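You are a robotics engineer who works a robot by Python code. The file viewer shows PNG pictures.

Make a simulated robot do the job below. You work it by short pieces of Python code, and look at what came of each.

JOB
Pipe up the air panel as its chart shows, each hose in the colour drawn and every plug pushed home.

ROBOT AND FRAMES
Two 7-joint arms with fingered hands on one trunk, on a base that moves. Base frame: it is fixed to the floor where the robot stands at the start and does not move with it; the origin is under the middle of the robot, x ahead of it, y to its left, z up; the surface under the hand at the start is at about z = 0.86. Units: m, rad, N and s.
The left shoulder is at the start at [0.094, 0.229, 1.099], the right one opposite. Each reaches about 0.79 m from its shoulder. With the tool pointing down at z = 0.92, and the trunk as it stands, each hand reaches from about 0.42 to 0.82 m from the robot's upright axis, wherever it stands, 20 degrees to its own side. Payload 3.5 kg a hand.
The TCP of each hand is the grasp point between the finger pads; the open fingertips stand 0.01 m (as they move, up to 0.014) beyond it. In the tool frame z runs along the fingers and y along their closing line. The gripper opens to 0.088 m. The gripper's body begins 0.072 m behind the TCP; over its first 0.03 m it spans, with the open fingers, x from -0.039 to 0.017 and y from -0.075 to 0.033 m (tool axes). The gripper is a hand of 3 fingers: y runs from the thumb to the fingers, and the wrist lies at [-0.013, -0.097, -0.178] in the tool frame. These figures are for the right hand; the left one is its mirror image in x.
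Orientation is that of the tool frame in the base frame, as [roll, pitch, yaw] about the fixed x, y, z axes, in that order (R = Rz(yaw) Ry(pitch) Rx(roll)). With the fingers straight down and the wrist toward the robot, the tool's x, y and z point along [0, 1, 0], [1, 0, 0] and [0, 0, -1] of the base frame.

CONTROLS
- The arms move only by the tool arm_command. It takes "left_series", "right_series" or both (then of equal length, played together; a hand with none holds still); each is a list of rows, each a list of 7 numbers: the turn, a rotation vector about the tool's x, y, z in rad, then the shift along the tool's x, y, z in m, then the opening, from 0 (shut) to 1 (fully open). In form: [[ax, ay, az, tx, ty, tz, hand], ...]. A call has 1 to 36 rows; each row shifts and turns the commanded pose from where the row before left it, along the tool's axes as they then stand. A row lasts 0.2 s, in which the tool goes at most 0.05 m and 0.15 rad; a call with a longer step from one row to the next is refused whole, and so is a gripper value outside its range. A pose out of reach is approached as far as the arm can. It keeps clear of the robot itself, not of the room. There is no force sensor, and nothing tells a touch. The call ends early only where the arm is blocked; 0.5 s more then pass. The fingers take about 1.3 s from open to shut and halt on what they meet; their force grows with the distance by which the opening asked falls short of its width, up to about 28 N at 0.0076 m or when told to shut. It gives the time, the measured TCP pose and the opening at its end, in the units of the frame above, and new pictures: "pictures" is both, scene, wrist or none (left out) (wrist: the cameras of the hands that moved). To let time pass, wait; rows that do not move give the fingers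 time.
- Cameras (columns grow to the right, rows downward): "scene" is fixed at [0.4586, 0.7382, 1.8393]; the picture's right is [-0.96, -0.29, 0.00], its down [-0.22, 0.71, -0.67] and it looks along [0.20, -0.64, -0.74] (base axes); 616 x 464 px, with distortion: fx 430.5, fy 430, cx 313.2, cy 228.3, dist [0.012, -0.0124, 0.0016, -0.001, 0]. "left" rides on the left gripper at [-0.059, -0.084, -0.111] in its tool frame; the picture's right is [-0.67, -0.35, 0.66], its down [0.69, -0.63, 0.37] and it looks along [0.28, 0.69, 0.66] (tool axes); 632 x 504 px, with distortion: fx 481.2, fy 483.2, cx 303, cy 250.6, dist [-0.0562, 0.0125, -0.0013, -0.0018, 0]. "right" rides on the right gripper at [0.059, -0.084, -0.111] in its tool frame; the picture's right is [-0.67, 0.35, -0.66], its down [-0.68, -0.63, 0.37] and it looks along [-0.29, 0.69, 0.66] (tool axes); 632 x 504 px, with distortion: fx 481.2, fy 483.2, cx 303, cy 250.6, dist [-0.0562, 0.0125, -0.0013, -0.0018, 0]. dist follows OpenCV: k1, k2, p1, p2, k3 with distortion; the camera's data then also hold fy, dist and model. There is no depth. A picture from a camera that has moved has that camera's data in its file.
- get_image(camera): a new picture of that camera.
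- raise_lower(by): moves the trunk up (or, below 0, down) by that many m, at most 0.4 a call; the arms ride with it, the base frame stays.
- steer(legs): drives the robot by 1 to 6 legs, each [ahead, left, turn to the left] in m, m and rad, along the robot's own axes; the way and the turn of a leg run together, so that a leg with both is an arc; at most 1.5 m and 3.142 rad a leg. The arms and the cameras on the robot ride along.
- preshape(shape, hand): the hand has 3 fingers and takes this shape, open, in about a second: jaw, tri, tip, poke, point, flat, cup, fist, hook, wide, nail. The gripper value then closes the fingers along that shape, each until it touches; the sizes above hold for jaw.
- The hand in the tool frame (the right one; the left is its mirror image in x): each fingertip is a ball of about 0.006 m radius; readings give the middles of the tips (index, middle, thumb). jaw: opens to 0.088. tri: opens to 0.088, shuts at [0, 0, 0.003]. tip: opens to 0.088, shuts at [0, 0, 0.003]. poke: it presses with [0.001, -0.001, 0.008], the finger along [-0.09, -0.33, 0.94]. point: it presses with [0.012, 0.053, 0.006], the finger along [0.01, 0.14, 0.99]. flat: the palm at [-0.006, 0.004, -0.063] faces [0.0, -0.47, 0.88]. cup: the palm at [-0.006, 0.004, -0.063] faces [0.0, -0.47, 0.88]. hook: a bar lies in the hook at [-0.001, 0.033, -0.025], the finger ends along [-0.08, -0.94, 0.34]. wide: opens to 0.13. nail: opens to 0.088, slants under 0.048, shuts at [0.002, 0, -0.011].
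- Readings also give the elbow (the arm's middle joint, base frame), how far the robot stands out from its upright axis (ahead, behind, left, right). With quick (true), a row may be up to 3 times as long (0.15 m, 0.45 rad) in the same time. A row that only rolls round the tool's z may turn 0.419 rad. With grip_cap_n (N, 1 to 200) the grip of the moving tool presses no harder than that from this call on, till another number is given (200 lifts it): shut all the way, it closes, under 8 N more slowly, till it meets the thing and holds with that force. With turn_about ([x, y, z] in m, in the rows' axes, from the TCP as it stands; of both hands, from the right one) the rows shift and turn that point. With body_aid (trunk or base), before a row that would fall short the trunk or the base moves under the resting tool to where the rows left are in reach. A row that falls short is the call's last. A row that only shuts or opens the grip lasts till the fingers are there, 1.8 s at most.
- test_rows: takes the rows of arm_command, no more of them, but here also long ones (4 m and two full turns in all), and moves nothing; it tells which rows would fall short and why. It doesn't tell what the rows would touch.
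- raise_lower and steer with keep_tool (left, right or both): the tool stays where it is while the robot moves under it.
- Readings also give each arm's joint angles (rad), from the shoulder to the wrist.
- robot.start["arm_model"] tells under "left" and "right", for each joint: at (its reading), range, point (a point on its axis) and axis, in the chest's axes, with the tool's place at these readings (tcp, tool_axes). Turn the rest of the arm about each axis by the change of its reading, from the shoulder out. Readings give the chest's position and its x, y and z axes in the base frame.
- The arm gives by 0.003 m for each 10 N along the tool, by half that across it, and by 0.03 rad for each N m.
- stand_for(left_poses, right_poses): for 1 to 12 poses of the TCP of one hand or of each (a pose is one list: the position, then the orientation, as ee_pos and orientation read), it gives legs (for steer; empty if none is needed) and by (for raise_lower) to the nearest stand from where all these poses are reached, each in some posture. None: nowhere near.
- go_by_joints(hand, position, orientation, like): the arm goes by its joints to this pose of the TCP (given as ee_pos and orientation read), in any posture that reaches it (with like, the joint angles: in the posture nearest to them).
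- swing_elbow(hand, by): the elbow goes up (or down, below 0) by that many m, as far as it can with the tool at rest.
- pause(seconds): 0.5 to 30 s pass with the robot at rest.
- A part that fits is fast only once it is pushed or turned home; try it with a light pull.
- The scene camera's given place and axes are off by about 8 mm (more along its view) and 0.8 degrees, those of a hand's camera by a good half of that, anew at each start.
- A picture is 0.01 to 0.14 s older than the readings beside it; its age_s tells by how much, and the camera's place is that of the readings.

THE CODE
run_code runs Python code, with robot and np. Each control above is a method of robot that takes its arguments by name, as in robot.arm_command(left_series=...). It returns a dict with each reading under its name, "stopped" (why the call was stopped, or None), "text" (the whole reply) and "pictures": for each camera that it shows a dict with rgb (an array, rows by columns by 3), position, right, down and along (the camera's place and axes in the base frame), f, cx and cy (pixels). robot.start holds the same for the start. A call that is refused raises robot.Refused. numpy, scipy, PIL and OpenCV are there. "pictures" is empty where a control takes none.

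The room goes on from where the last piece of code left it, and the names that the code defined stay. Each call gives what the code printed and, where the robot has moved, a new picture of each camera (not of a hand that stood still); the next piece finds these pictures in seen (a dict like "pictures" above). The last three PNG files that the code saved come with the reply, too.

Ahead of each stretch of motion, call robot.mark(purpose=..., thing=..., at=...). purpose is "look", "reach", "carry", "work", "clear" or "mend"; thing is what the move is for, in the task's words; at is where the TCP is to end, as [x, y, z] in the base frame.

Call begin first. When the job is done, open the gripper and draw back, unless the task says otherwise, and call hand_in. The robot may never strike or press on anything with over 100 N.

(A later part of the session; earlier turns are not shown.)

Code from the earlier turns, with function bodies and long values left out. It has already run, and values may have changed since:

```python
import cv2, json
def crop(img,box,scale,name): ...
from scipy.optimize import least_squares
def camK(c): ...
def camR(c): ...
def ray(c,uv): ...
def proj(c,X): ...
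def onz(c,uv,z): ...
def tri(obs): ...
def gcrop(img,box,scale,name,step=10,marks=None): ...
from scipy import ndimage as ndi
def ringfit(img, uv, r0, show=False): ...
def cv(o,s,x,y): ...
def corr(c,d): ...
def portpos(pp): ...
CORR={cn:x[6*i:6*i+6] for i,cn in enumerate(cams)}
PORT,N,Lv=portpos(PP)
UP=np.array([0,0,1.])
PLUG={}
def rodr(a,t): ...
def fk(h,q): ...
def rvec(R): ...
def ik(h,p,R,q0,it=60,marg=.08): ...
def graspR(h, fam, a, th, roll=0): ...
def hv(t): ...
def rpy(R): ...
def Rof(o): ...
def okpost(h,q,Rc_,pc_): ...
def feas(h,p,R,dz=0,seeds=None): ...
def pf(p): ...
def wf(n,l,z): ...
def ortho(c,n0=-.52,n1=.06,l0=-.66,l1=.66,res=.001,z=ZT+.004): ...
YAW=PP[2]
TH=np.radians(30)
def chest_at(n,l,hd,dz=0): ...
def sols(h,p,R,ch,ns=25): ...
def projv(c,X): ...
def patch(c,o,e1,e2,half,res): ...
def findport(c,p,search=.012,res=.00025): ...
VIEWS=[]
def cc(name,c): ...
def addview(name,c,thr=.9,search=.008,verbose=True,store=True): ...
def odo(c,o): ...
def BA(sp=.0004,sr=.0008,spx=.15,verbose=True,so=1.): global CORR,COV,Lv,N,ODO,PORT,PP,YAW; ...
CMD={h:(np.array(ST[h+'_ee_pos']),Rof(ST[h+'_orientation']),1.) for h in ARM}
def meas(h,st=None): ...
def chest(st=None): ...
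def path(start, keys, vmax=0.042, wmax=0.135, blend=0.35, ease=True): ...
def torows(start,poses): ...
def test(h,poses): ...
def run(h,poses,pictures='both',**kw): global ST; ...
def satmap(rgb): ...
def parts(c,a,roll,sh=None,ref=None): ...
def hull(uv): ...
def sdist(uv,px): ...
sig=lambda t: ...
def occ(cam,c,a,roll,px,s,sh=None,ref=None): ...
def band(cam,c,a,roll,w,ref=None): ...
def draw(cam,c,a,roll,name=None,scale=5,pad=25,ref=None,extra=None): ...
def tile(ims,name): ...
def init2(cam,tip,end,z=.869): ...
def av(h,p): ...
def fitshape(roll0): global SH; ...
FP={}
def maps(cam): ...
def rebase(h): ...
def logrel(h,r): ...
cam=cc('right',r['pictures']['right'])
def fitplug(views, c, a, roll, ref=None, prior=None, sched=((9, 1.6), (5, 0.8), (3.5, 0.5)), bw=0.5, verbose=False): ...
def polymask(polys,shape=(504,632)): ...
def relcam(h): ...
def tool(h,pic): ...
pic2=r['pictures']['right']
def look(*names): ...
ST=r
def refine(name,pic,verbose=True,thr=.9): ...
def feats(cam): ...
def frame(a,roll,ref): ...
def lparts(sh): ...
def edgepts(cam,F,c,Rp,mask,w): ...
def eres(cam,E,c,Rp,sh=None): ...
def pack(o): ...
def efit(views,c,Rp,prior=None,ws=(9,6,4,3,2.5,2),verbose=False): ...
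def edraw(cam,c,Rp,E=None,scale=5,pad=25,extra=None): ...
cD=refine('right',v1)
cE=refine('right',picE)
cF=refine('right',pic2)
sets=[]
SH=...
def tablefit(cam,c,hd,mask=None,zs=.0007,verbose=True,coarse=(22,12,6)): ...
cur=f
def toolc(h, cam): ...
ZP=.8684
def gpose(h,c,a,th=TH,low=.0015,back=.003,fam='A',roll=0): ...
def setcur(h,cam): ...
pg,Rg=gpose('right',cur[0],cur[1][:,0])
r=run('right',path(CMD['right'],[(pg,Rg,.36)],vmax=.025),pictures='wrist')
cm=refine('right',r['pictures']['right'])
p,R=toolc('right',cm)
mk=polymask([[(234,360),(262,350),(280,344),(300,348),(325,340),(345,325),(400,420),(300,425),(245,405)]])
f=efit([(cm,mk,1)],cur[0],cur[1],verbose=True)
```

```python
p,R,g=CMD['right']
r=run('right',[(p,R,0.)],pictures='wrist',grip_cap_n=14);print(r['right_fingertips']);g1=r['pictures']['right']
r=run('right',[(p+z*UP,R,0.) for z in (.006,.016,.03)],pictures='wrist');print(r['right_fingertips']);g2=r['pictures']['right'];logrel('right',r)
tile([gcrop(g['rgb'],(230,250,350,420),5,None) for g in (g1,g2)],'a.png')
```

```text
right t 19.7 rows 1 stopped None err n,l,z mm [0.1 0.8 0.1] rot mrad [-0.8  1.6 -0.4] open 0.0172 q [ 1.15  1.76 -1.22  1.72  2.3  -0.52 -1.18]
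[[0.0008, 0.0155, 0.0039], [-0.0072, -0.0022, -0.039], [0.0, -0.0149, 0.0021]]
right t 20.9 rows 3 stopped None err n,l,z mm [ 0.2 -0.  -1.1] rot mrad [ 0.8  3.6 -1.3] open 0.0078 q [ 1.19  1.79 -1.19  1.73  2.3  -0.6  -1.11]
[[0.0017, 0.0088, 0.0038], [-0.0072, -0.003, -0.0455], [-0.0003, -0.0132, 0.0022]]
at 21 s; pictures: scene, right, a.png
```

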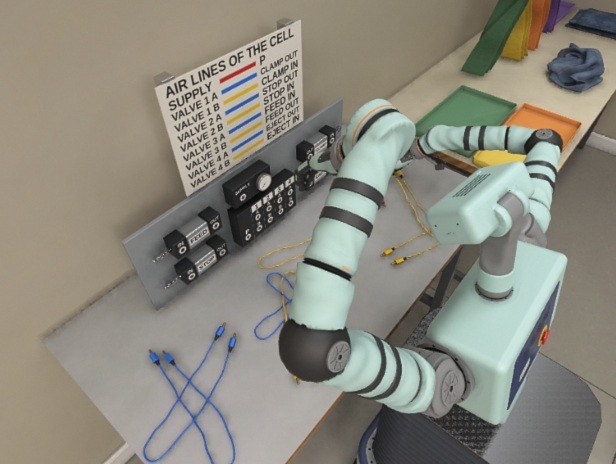

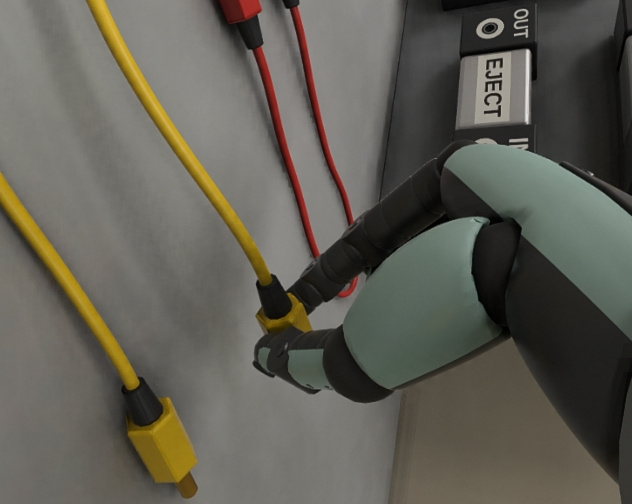

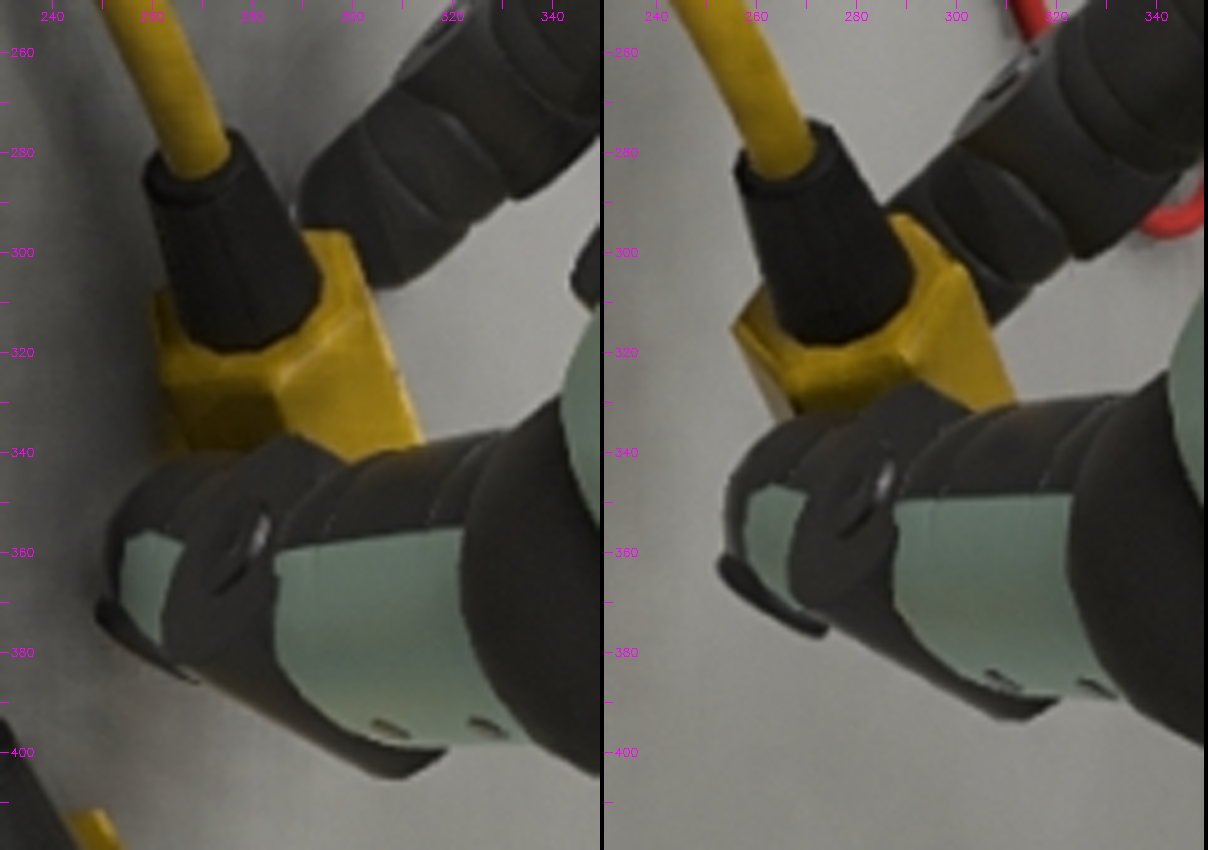

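```python
cm=refine('right',g2);p,R=toolc('right',cm)
mk=polymask([[(252,350),(258,338),(268,330),(283,330),(292,324),(300,326),(306,329),(330,327),(345,320),(400,330),(400,420),(330,396),(312,396),(300,390),(280,380),(266,378),(250,366)]])
def inhand(h,cm,c,Rp,mk,others=(),ys=.001,verbose=True,rolls=(0,.26,.52,.79),ws=(6,4,3,2.5,2)):
    p,R=toolc(h,cm);ft=np.array(ST[h+'_fingertips']);ymid=(ft[0,1]+ft[2,1])/2
    pr=lambda cc_,a:[((R.T@(cc_-p))[1]-ymid)/ys,(R.T@a)[1]/.1]
    best=None
    for ro in rolls:
        vs=[(cm,mk,1)]+list(others)
        f=efit(vs,c,Rp@rodr(np.array([1.,0,0]),ro),prior=pr,ws=ws)
        sc_=sum(np.sum(np.exp(-(eres(v[0],E,f[0],f[1])/.5)**2)*E['w']) for v,E in zip(vs,f[2]) if E['n'])
        if best is None or sc_>best[0]: best=(sc_,f)
    f=best[1];ct=R.T@(f[0]-p);at=R.T@f[1][:,0];m=(ft[0]+ft[2])/2;d=ct-m;ut=np.cross(at,[0,1,0]);ut*=-np.sign(ut[2])
    if verbose: print('in tool c',ct*1e3,'a',at,'tilt',round(np.degrees(np.arcsin(at[2])),1),'| vs tips: ahead %.1f up %.1f lat %.1f'%(d@at*1e3,d@ut*1e3,d[1]*1e3),'score',round(best[0]),'edges',[E['n'] for E in f[2]])
    return f
f=inhand('right',cm,p+R@[-.0025,-.002,.0045],frame(R@[-.866,0,.5],0,UP),mk,ys=.01)
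f=inhand('right',cm,p+R@[-.0025,-.002,.0045],frame(R@[-.866,0,.5],0,UP),mk)
HELD=(R.T@(f[0]-p),R.T@f[1])
tile([edraw(cm,f[0],f[1],f[2][0],7,20)],'a.png')
```

```text
right ['EO'] pose corr [ 0.2 -0.3 -0.2  0.7  0.6  0. ] res 0.02
in tool c [-2.0783 -1.1696  4.4793] a [-0.8715  0.0256  0.4897] tilt 29.3 | vs tips: ahead 3.2 up 0.1 lat 1.0 score 71 edges [117]
in tool c [-1.8574 -1.744   3.8301] a [-0.8743  0.0192  0.485 ] tilt 29.0 | vs tips: ahead 2.6 up 0.5 lat 0.5 score 70 edges [118]
at 21 s; pictures: a.png
```

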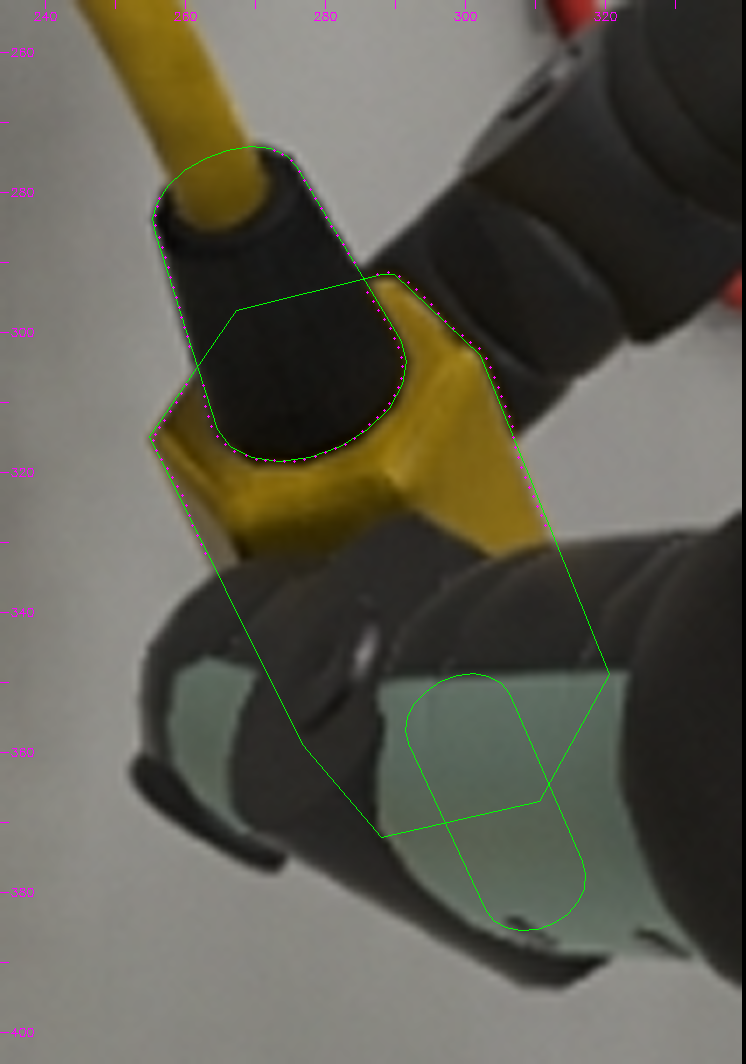

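```python
def ipose(h,port,gap,held=None,roll=0,th=TH,fam='A'):
    # tool pose that puts the pin's tip `gap` before the port's face, on its axis
    ct,Rt=held or HELD;at=Rt[:,0];R0=graspR(h,fam,N,th,roll);a0=R0@at
    v=np.cross(a0,N);R=cv2.Rodrigues(v/np.linalg.norm(v)*np.arcsin(np.linalg.norm(v)))[0]@R0 if np.linalg.norm(v)>1e-9 else R0
    return PORT[port]-N*(gap+SH[1]/2+SH[3])-R@ct,R
setcur('right',cm);st=CMD['right']
pi_,Ri=ipose('right','4B',.02)
ps=path(st,[(st[0]+.06*UP,st[1],0),(pi_-.05*N+.03*UP,Ri,0),(pi_,Ri,0)],blend=.5,vmax=.038);print(len(ps),test('right',ps)['text'][:30])
robot.mark(purpose='carry',thing='yellow plug to VALVE 4 B',at=list(pi_))
r=run('right',ps,pictures='wrist');logrel('right',r);print(r['right_fingertips'])
V=look('left','right')
addview('right',V['right']);addview('left',V['left'])
gcrop(V['right']['rgb'],(220,250,380,450),5,'a.png')
gcrop(V['left']['rgb'],(500,20,632,160),7,'b.png')
```

```text
14 every row is in reach
right fi
right t 25.1 rows 14 stopped None err n,l,z mm [-1.5 -3.  -0.5] rot mrad [ 5.4 -2.5  3.5] open 0.01 q [ 1.58  0.97 -1.18  1.51  1.91 -0.92 -0.62]
[[-0.0001, 0.0095, 0.0041], [-0.0072, -0.0021, -0.0489], [0.0018, -0.0123, 0.0015]]
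right ports l,z offsets mm: P(1.7,-2.7;0.95) 4A(0.4,-2.4;0.94) FO(2.0,-1.6;0.96) FI(3.0,-1.5;0.96) SO(2.5,-2.3;0.96) SI(3.5,-2.3;0.95)
left ports l,z offsets mm: P(2.1,0.0;0.98) S(1.8,-0.2;0.98) 1A(2.0,-0.0;0.98) 1B(2.2,0.1;0.98) 2A(2.2,0.0;0.98) 2B(2.3,0.1;0.98) 3A(2.3,0.1;0.98) 3B(2.4,0.2;0.98) 4A(2.5,0.2;0.98) 4B(2.6,0.3;0.97) FO(1.8,-0.3;0.98) FI(1.8,-0.3;0.98) SO(2.0,-0.2;0.98) SI(2.1,-0.4;0.98)
at 25 s; pictures: scene, right, a.png, b.png
```

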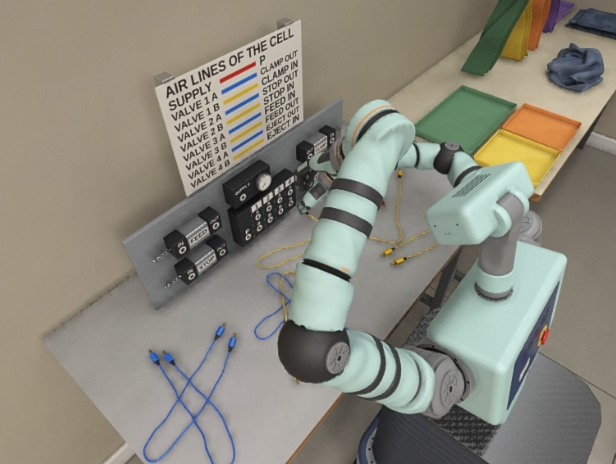

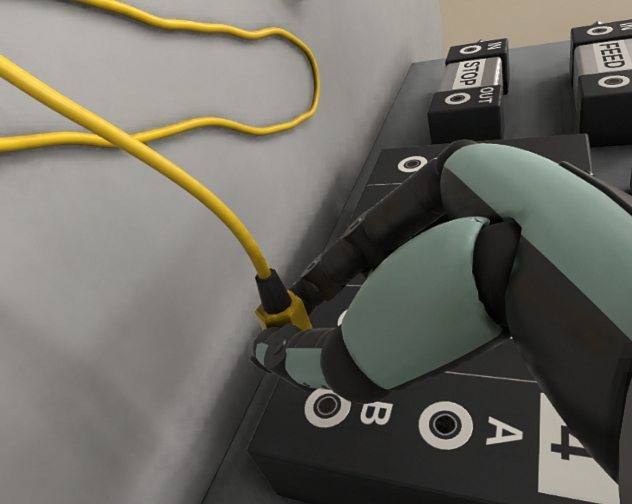

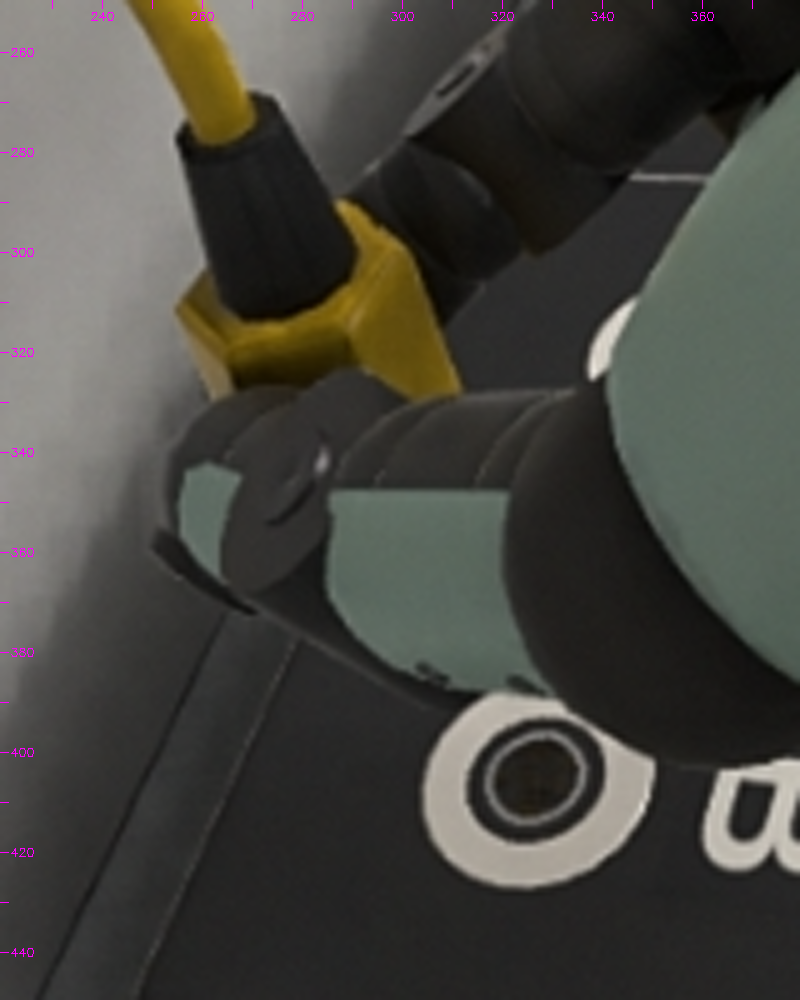

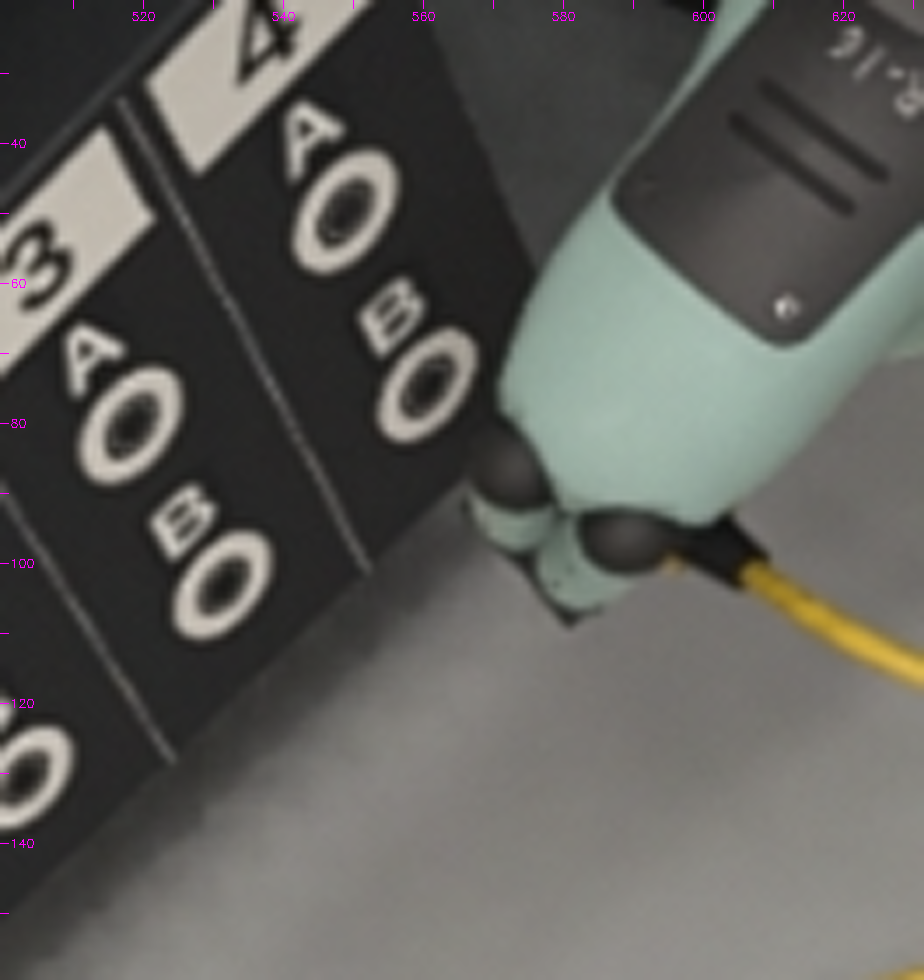

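```python
RR_=[.0098,.0056]
def findport2(c,p,search=.008,res=.0002,verbose=False):
    H,W=c['rgb'].shape[:2];uv0=projv(c,p)
    if not(-10<uv0[0]<W+10 and -10<uv0[1]<H+10): return None
    d=p-c['position'];dist=np.linalg.norm(d);ca=d@N/dist
    if ca<.22: return None
    half=.013+search;im,uv=patch(c,p,-Lv,-UP,half,res);f=im.astype('f');g=f.min(2)*(satmap(im)<.22)
    g0=f.mean(2);inside=(uv[...,0]>1)&(uv[...,1]>1)&(uv[...,0]<W-2)&(uv[...,1]<H-2);g=g*inside
    s=np.arange(-.013,.013+res/2,res);rr=np.hypot(s[None],s[:,None]);T=((rr<RR_[0])&(rr>RR_[1])).astype('f');T=ndi.gaussian_filter(T,1.5);M=(rr<.012);T=(T-T[M].mean())*M
    m=cv2.matchTemplate(g.astype('f'),T.astype('f'),cv2.TM_CCORR);iy,ix=np.unravel_index(m.argmax(),m.shape)
    cen=np.array([ix,iy],float)+(len(s)-1)/2;an=np.linspace(0,2*np.pi,72,endpoint=False);dirs=np.c_[np.cos(an),np.sin(an)]
    smp=lambda I,Q:ndi.map_coordinates(I,[Q[...,1],Q[...,0]],order=1,mode='nearest')
    for it in range(2):
        at=lambda I,r:smp(I,cen+dirs*r/res)
        hi=at(g,.0077);top=np.percentile(hi,90)
        if top<95: return None
        pts=[];rs=[]
        for r0,ro,sg in ((RR_[0],RR_[0]+.0016,-1),(RR_[1],RR_[1]-.0009,1)):
            lo=at(g0,ro);ok=(hi>.8*top)&(lo<.62*hi)&(at(inside.astype('f'),ro)>.9)
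            rad=r0+np.arange(-.0014,.00141,.0001);Q=cen+dirs[:,None]*rad[None,:,None]/res;pr=smp(g0,Q);gr=np.clip(sg*np.gradient(pr,axis=1),0,None);gr=np.clip(gr-.5*gr.max(1,keepdims=True),0,None)
            re=(gr*rad).sum(1)/(gr.sum(1)+1e-9)
            for i in np.where(ok)[0]: pts.append(cen*res+dirs[i]*re[i]);rs.append(r0)
        if len(pts)<45: return None
        pts=np.array(pts);rs=np.array(rs)
        so=least_squares(lambda x:np.r_[np.linalg.norm(pts-x[:2],axis=1)-rs-x[2]*np.sign(rs-.0077),x[2]*2]*1e3,np.r_[cen*res,0],loss='cauchy',f_scale=.12,x_scale=1e-3);cen=so.x[:2]/res
    inl=np.abs(so.fun[:-1])<max(.25,.45*dist/481*1e3/ca);nin=inl.sum()
    if verbose: print(nin,len(pts),so.x[2]*1e3,[np.median(np.linalg.norm(pts[rs==r_]-so.x[:2],axis=1))*1e3 for r_ in RR_])
    if nin<45 or nin<.65*len(pts): return None
    dd=(cen-(g.shape[0]-1)/2)*res;q=p-Lv*dd[0]-UP*dd[1]
    return projv(c,q),nin/144,-dd
c2=cc('right',V['right'])
for k in PORT:
    f=findport2(c2,PORT[k],verbose=True);g=findport(c2,PORT[k])
    if f: print(k,f,g)
```

```text
136 144 -0.12552929620037978 [np.float64(9.594133446714855), np.float64(5.707554027069369)]
P (array([411.798 , 163.5261]), np.float64(0.9444444444444444), array([ 0.0016, -0.0027])) (array([411.7828, 163.4529]), 0.9485340118408203, array([ 0.0017, -0.0027]))
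144 144 -0.1832288234722565 [np.float64(9.539219768562923), np.float64(5.7274413836667994)]
4A (array([444.7428, 424.1211]), np.float64(1.0), array([ 0.0004, -0.0024])) (array([444.8563, 424.102 ]), 0.9370810985565186, array([ 0.0004, -0.0024]))
105 109 -0.19939836075852757 [np.float64(9.561668400893595), np.float64(5.764848997049838)]
4B (array([326.9214, 405.1845]), np.float64(0.7291666666666666), array([ 0.0005, -0.0026])) (array([326.5812, 405.6667]), 0.779346227645874, array([ 0.0003, -0.0027]))
132 132 -0.18562973120403092 [np.float64(9.604544472177468), np.float64(5.774834308890855)]
FO (array([613.2441,  80.9164]), np.float64(0.9166666666666666), array([ 0.0021, -0.0016])) (array([613.2656,  80.9458]), 0.9619728922843933, array([ 0.002 , -0.0016]))
136 136 -0.0347745335815454 [np.float64(9.804143344050841), np.float64(5.663455188665351)]
FI (array([599.1122,  30.1476]), np.float64(0.9444444444444444), array([ 0.0029, -0.0016])) (array([599.2402,  30.1182]), 0.9554540514945984, array([ 0.003 , -0.0015]))
144 144 -0.1505751620717137 [np.float64(9.647426365912489), np.float64(5.744113394738598)]
SO (array([457.0224,  97.9998]), np.float64(1.0), array([ 0.0025, -0.0024])) (array([457.0608,  98.0367]), 0.961795449256897, array([ 0.0025, -0.0023]))
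142 142 -0.07365614112850158 [np.float64(9.777653325602916), np.float64(5.67042836970247)]
SI (array([469.8667,  49.1241]), np.float64(0.9861111111111112), array([ 0.0035, -0.0024])) (array([470.011 ,  49.1128]), 0.9531444907188416, array([ 0.0035, -0.0023]))
at 25 s; pictures: none, as the robot has not moved
```

```python
RR_=[.00958,.00573]
def addview(name,c,thr=.9,search=.008,verbose=True,store=True,skip=()):
    c2=cc(name,c);ob={};txt=[]
    for k in PORT:
        if k in DONE or k in skip: continue
        f=findport2(c2,PORT[k],search)
        if f: ob[k]=f[0];txt.append(f'{k}({f[2][0]*1e3:.1f},{f[2][1]*1e3:.1f};{f[1]:.2f})')
    if verbose: print(name,'ports l,z offsets mm:',' '.join(txt))
    if ob and store: VIEWS.append(dict(name=name,cam=c,ob=ob))
    return ob
DONE=set()
VIEWS[-2]['ob']=addview('right',V['right'],store=False,verbose=False)
SP,SR=.0009,.002
BA(SP,SR)
def refine(name,pic,verbose=True,store=False,skip=()):
    ob=addview(name,pic,store=store,verbose=False,skip=skip);c=cc(name,pic)
    if not ob: 
        if verbose: print(name,'no ports')
        return c
    X=np.array([PORT[k] for k in ob]);U=np.array(list(ob.values()))
    s=least_squares(lambda d:np.r_[(projv(corr(c,d),X)-U).ravel()/.2,d[:3]/.001,d[3:]/.0025],np.zeros(6),x_scale=.001,loss='soft_l1',f_scale=2)
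    if verbose: print(name,list(ob),'pose corr',np.round(s.x*1e3,1),'res px',np.round(np.abs(s.fun[:-6]).max()*.2,2))
    return corr(c,s.x)
TP={'right':np.array([(250,348),(256,334),(267,326),(281,325),(291,321),(299,323),(305,327),(330,325),(345,318),(400,330),(400,420),(330,396),(312,396),(300,390),(280,380),(266,378),(248,364)],float)}
TREF={'right':np.array([.001,-.0125,.0018])}
def tmask(h,cm):
    p,R=toolc(h,cm);d=projv(cm,p+R@np.array(ST[h+'_fingertips'][2]))-projv(cm,p+R@TREF[h]);return polymask([TP[h]+d])
def measure(h,port,pic=None,name='a.png',store=False,rolls=(0,),ws=(8,5,3,2.5,2),skip=()):
    global HELD,CM
    pic=pic or look(h)[h];cm=refine(h,pic,store=store,skip=skip);p,R=toolc(h,cm);CM=cm
    f=inhand(h,cm,p+R@HELD[0],R@HELD[1],tmask(h,cm),rolls=rolls,ws=ws);HELD=(R.T@(f[0]-p),R.T@f[1]);a=f[1][:,0]
    ex=None
    if port:
        tip=f[0]+a*(SH[1]/2+SH[3]);e=tip-PORT[port];print('pin tip from port n,l,z mm',np.round(np.array([e@N,e@Lv,e[2]])*1e3,2),'axis yaw,pitch deg',np.round(np.degrees([a@Lv,a[2]]),1));ex=projv(cm,PORT[port][None])
    im=edraw(cm,f[0],f[1],f[2][0],6,25,ex)
    if name: tile([im],name)
    return cm,im
cm,_=measure('right','4B',V['right'],rolls=(0,.3,-.3))
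```

```text
rms 0.4149075364750804 views 12
[[ 3.626   2.63    1.8341  5.8808 -3.4989 -4.3626]
 [ 2.1055  4.7291  5.651  -4.7744  8.1669  3.3437]
 [-0.0358  3.4985 -9.7025 -3.959  -1.3825  3.7751]]
sd [[1.5206 1.4225 2.3545 1.9593 1.7356 1.7983]
 [1.9338 0.9384 2.0975 2.0172 1.114  1.3173]]
[ 0.8408 -0.0643 -0.3932  0.9688  0.9227  0.045   1.0726  0.0851  1.0459  0.9407  0.1832  0.2873 -0.1832 -0.2872  0.      0.0003]
sd [1.3746 1.045  2.1787 2.6441 2.6834] odo [-0.5902 -0.1447 -0.9938]
right ['P', '4A', '4B', 'FO', 'FI', 'SO', 'SI'] pose corr [ 1.5  0.2 -0.3 -1.   0.7 -0.8] res px 0.08
in tool c [-1.5515 -1.3827  3.3872] a [-0.8937 -0.0496  0.446 ] tilt 26.5 | vs tips: ahead 2.4 up 0.5 lat 0.0 score 76 edges [112]
pin tip from port n,l,z mm [-21.45  -4.29   1.15] axis yaw,pitch deg [-4.3  2.6]
at 25 s; pictures: a.png
```

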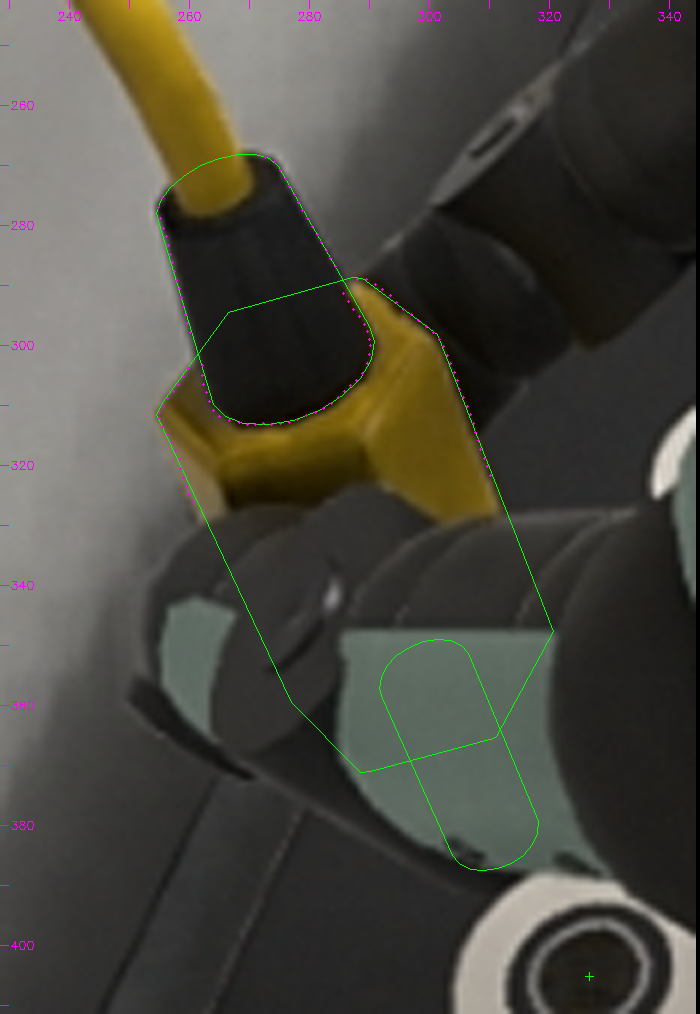

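```python
setcur('right',cm);pi_,Ri=ipose('right','4B',.004)
robot.mark(purpose='carry',thing='yellow plug to VALVE 4 B',at=list(pi_))
r=run('right',path(CMD['right'],[(pi_,Ri,0)],vmax=.01,wmax=.05),pictures='wrist');logrel('right',r);print(r['right_fingertips'])
cm,_=measure('right','4B',r['pictures']['right'],store=True)
print((toolc('right',cm)[0]-pi_)*1e3)
```

```text
right t 26.4 rows 3 stopped None err n,l,z mm [0.3 0.  0. ] rot mrad [-2.4  1.  -6.9] open 0.0083 q [ 1.58  0.88 -1.13  1.32  2.1  -1.06 -0.82]
[[0.0006, 0.01, 0.0042], [-0.0072, -0.0021, -0.0489], [0.0013, -0.0121, 0.0024]]
right ['P', '3B', '4A', '4B', 'FO', 'FI', 'SO', 'SI'] pose corr [ 0.2 -1.  -0.8  1.   0.2  1.1] res px 0.21
in tool c [-2.1327 -0.9544  3.7353] a [-0.8982 -0.0097  0.4395] tilt 26.1 | vs tips: ahead 3.0 up 1.0 lat 0.1 score 74 edges [111]
pin tip from port n,l,z mm [-3.22  2.51  0.47] axis yaw,pitch deg [2.6 0.5]
[0.4481 0.6971 0.2936]
at 26 s; pictures: scene, right, a.png
```

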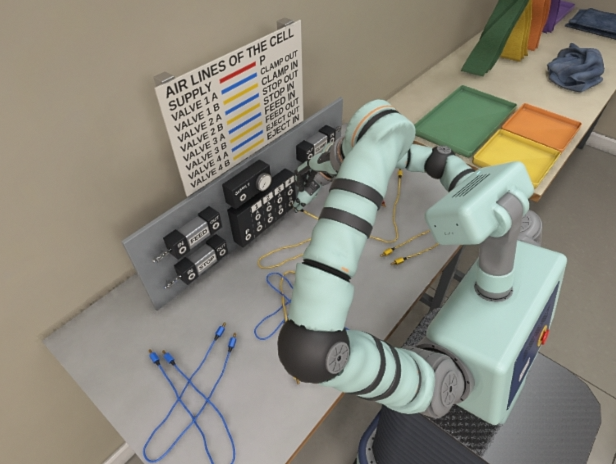

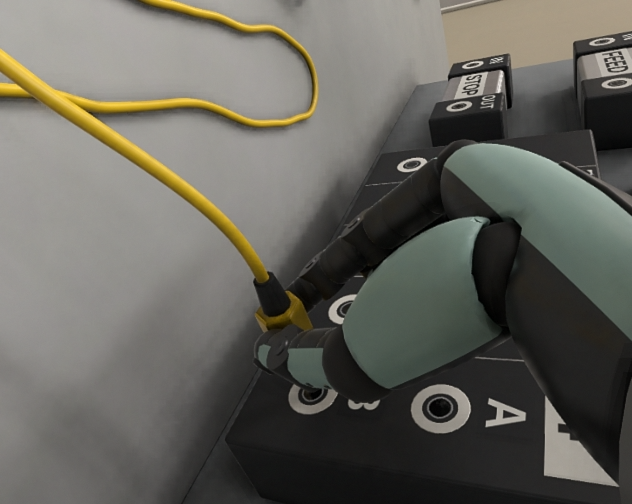

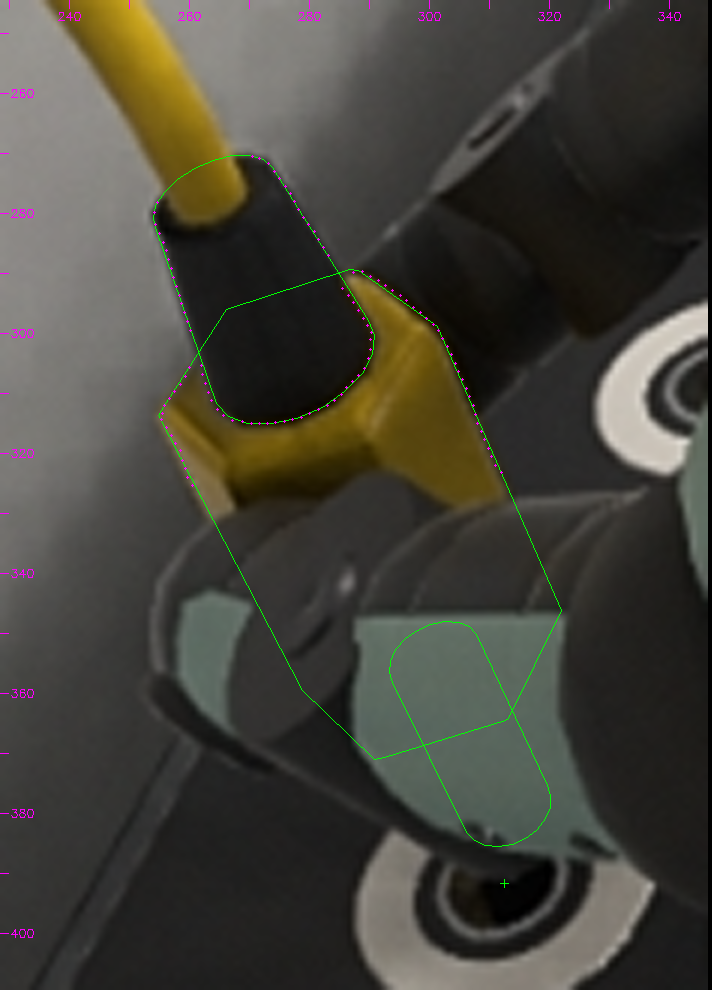

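```python
def tipof(h,cm):
    p,R=toolc(h,cm);return p+R@(HELD[0]+HELD[1][:,0]*(SH[1]/2+SH[3]))
def shift(h,d,n=1,g=None,pictures='wrist',**kw):
    p,R,g0=CMD[h];g=g0 if g is None else g
    r=run(h,[(p+np.array(d)*(i+1)/n,R,g) for i in range(n)],pictures=pictures,**kw);logrel(h,r);print(np.array(r[h+'_fingertips'])[[0,2]].ravel()*1e3);return r
setcur('right',cm);p0=CMD['right'][0]
r=shift('right',PORT['4B']-.001*N-tipof('right',cm))
cm,_=measure('right','4B',r['pictures']['right'])
print((toolc('right',cm)[0]-p0)*1e3,(CMD['right'][0]-p0)*1e3)
```

```text
right t 27.7 rows 1 stopped None err n,l,z mm [ 0.4 -0.3 -0.6] rot mrad [1.8 0.4 0.9] open 0.0087 q [ 1.58  0.88 -1.13  1.3   2.1  -1.06 -0.83]
[  0.6  10.    4.2   1.3 -12.1   2.4]
right ['P', '3B', '4A', '4B', 'FO', 'FI', 'SO', 'SI'] pose corr [-0.4 -1.1  0.1  0.2  0.4  1.3] res px 0.2
in tool c [-2.3641 -1.0733  3.9175] a [-0.8991 -0.0027  0.4376] tilt 26.0 | vs tips: ahead 3.3 up 0.9 lat -0.0 score 78 edges [110]
pin tip from port n,l,z mm [-0.01  0.25 -0.36] axis yaw,pitch deg [3.  0.6]
[ 1.8198 -3.2553 -0.8214] [ 1.0903 -3.1744 -0.4682]
at 28 s; pictures: scene, right, a.png
```

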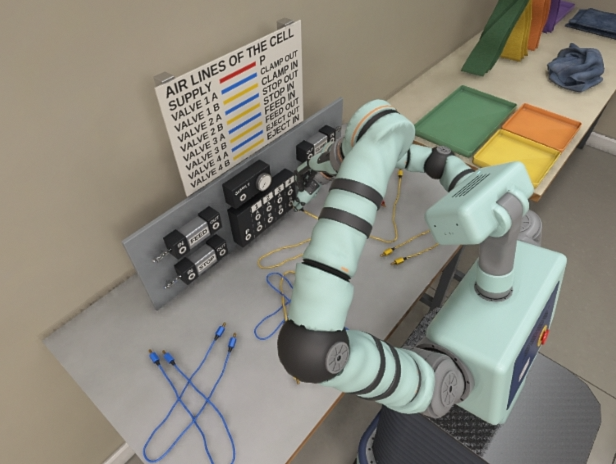

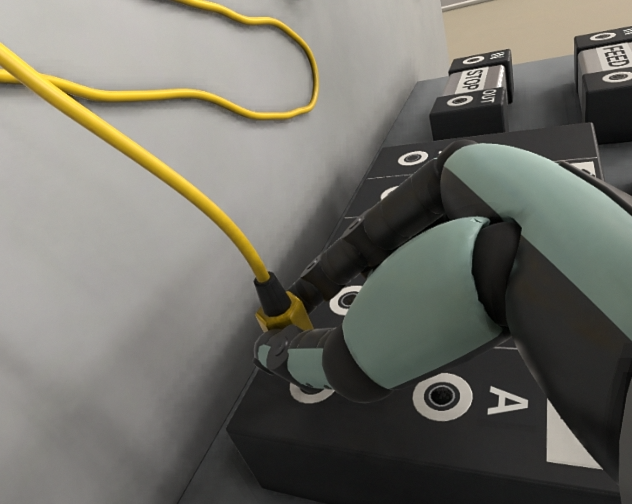

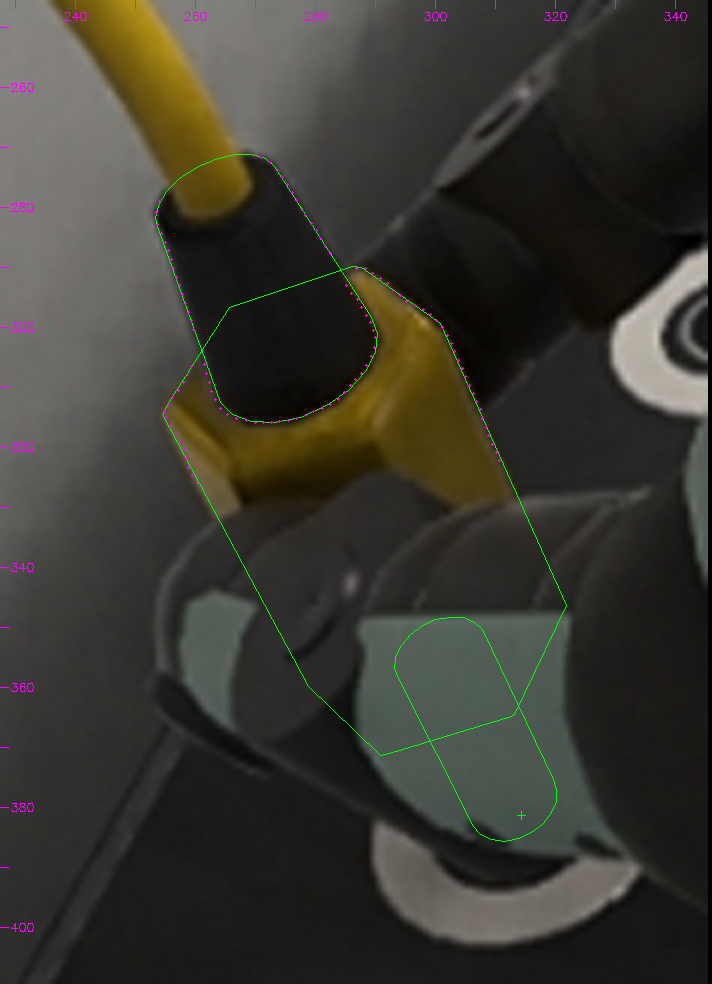

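```python
robot.mark(purpose='work',thing='push the yellow plug home in VALVE 4 B',at=list(CMD['right'][0]+.016*N))
setcur('right',cm);p0=CMD['right'][0]
r=shift('right',.007*N+.0003*Lv+.0003*UP,n=3)
cm,_=measure('right','4B',r['pictures']['right'])
def pv(d): return np.round(np.array([d@N,d@Lv,d[2]])*1e3,1)
print(pv(toolc('right',cm)[0]-p0),pv(CMD['right'][0]-p0))
```

```text
right t 28.8 rows 3 stopped None err n,l,z mm [-1.  -0.   0.5] rot mrad [-0.4  1.2 -2.8] open 0.009 q [ 1.59  0.86 -1.12  1.26  2.12 -1.08 -0.86]
[  1.3   8.4   4.5   1.3 -12.1   2.4]
right ['P', '1B', '3B', '4A', 'FO', 'FI', 'SO', 'SI'] pose corr [ 0.3 -0.4  0.8  0.1 -0.3  0.9] res px 0.11
in tool c [-0.7532 -1.633   2.9481] a [-0.892 -0.01   0.452] tilt 26.9 | vs tips: ahead 1.6 up 1.4 lat 0.2 score 76 edges [117]
pin tip from port n,l,z mm [3.72 0.06 0.39] axis yaw,pitch deg [ 2.7 -0.4]
[5.6 0.6 1.1] [7.  0.3 0.3]
at 29 s; pictures: scene, right, a.png
```

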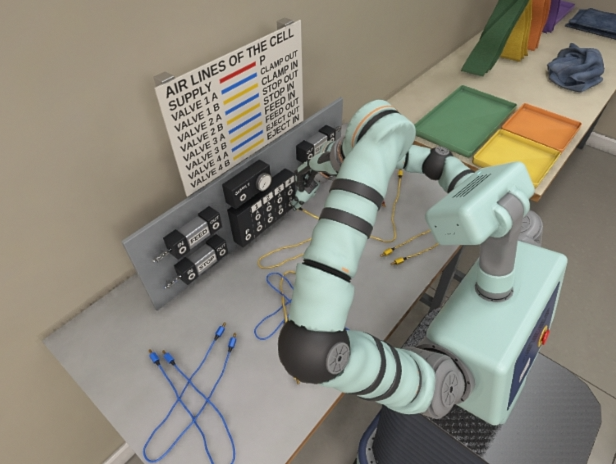

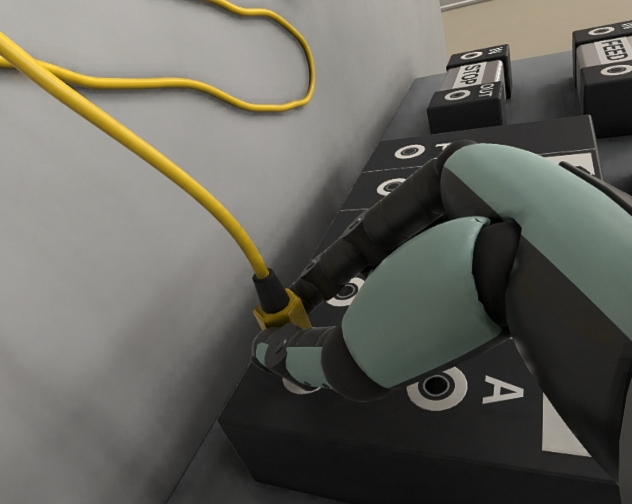

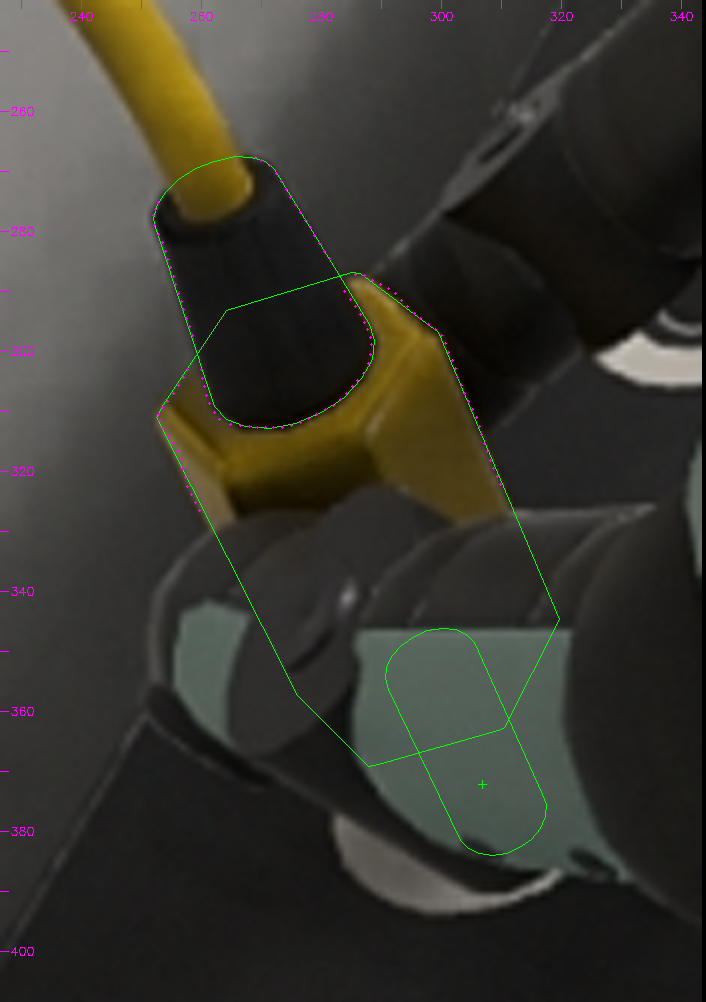

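```python
r=shift('right',.007*N+.0003*Lv,n=3)
cm,_=measure('right','4B',r['pictures']['right'])
print(pv(toolc('right',cm)[0]-p0),pv(CMD['right'][0]-p0))
```

```text
right t 29.8 rows 3 stopped None err n,l,z mm [-2.6  0.3  0.4] rot mrad [-2.7  2.2 -1. ] open 0.0072 q [ 1.59  0.83 -1.12  1.21  2.13 -1.1  -0.88]
[ 2.   6.7  3.4  1.6 -9.5  2.2]
right ['P', '1B', '4A', 'FO', 'FI', 'SO', 'SI'] pose corr [ 0.4 -0.2  0.1  0.2 -1.1  0.2] res px 0.11
in tool c [ 0.5967 -0.7746  2.3593] a [-0.8911 -0.0776  0.447 ] tilt 26.6 | vs tips: ahead 0.8 up 0.9 lat 0.6 score 76 edges [120]
pin tip from port n,l,z mm [ 7.91 -0.46  0.43] axis yaw,pitch deg [-1.2 -0.2]
[11.2  1.1  1.1] [14.   0.6  0.3]
at 30 s; pictures: scene, right, a.png
```

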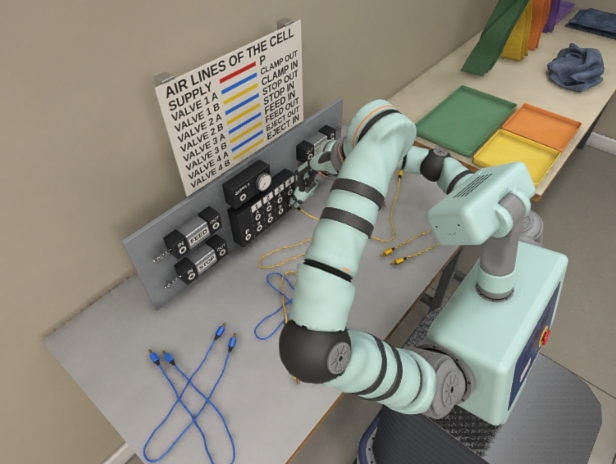

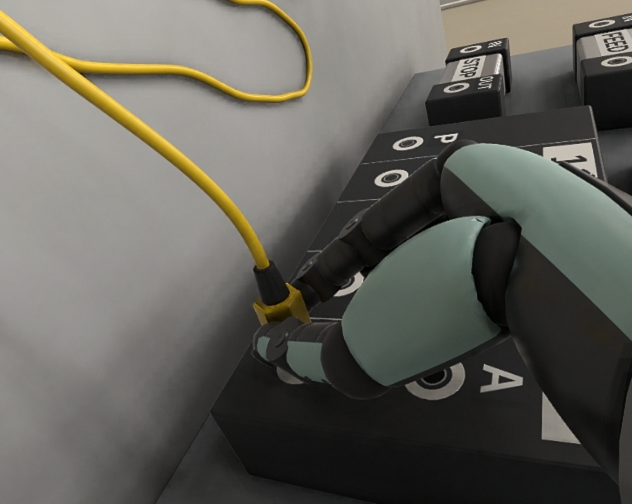

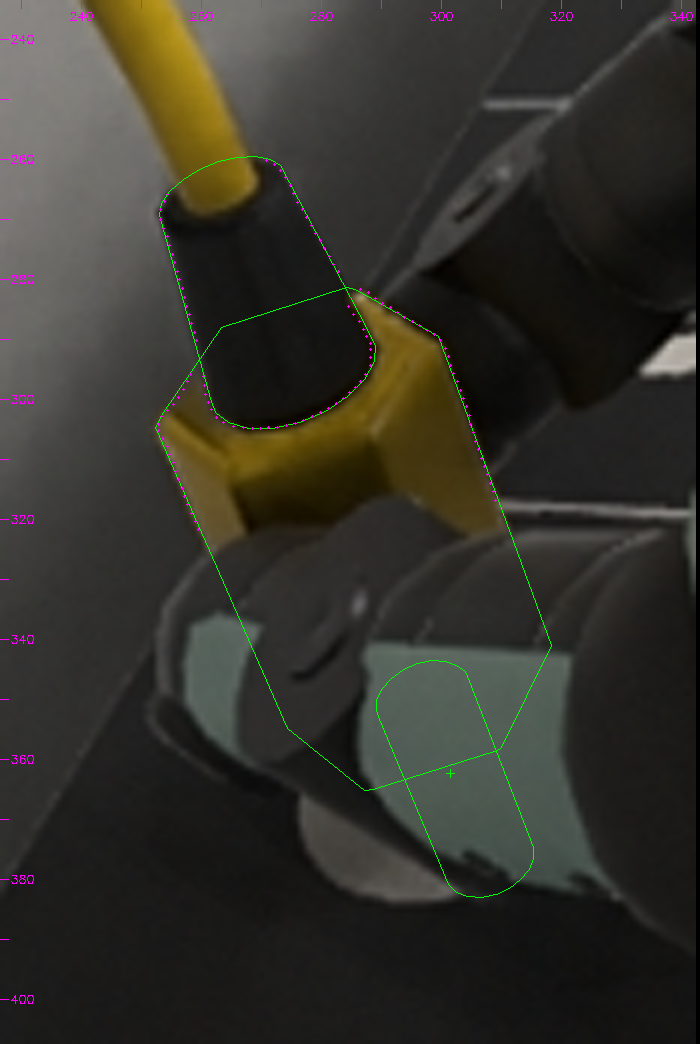

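```python
p,R,g=CMD['right']
r=run('right',[(p,R,0)]+[(p+.008*N*(i+1)/4,R,0) for i in range(4)],pictures='wrist',grip_cap_n=24);print(r['right_fingertips'])
cm,_=measure('right','4B',r['pictures']['right'])
print(pv(toolc('right',cm)[0]-p0),pv(CMD['right'][0]-p0))
```

```text
right t 32.0 rows 5 stopped None err n,l,z mm [-5.   0.   1.4] rot mrad [-3.3  5.2 -4.6] open 0.0057 q [ 1.6   0.81 -1.11  1.16  2.15 -1.12 -0.91]
[[0.0015, 0.0063, 0.003], [-0.0072, -0.0021, -0.0489], [0.0065, -0.0095, 0.0009]]
right ['P', '1B', '2B', 'FO', 'FI', 'SO', 'SI'] pose corr [ 0.3 -0.5 -0.9  0.1  1.6  1.1] res px 0.16
in tool c [ 5.1128 -1.1523  0.2131] a [-0.886  -0.0798  0.4567] tilt 27.2 | vs tips: ahead -1.8 up 1.0 lat 0.4 score 59 edges [102]
pin tip from port n,l,z mm [ 7.78 -1.06  0.89] axis yaw,pitch deg [-1.1 -0.9]
[16.1  1.2  2. ] [22.   0.6  0.3]
at 32 s; pictures: scene, right, a.png
```

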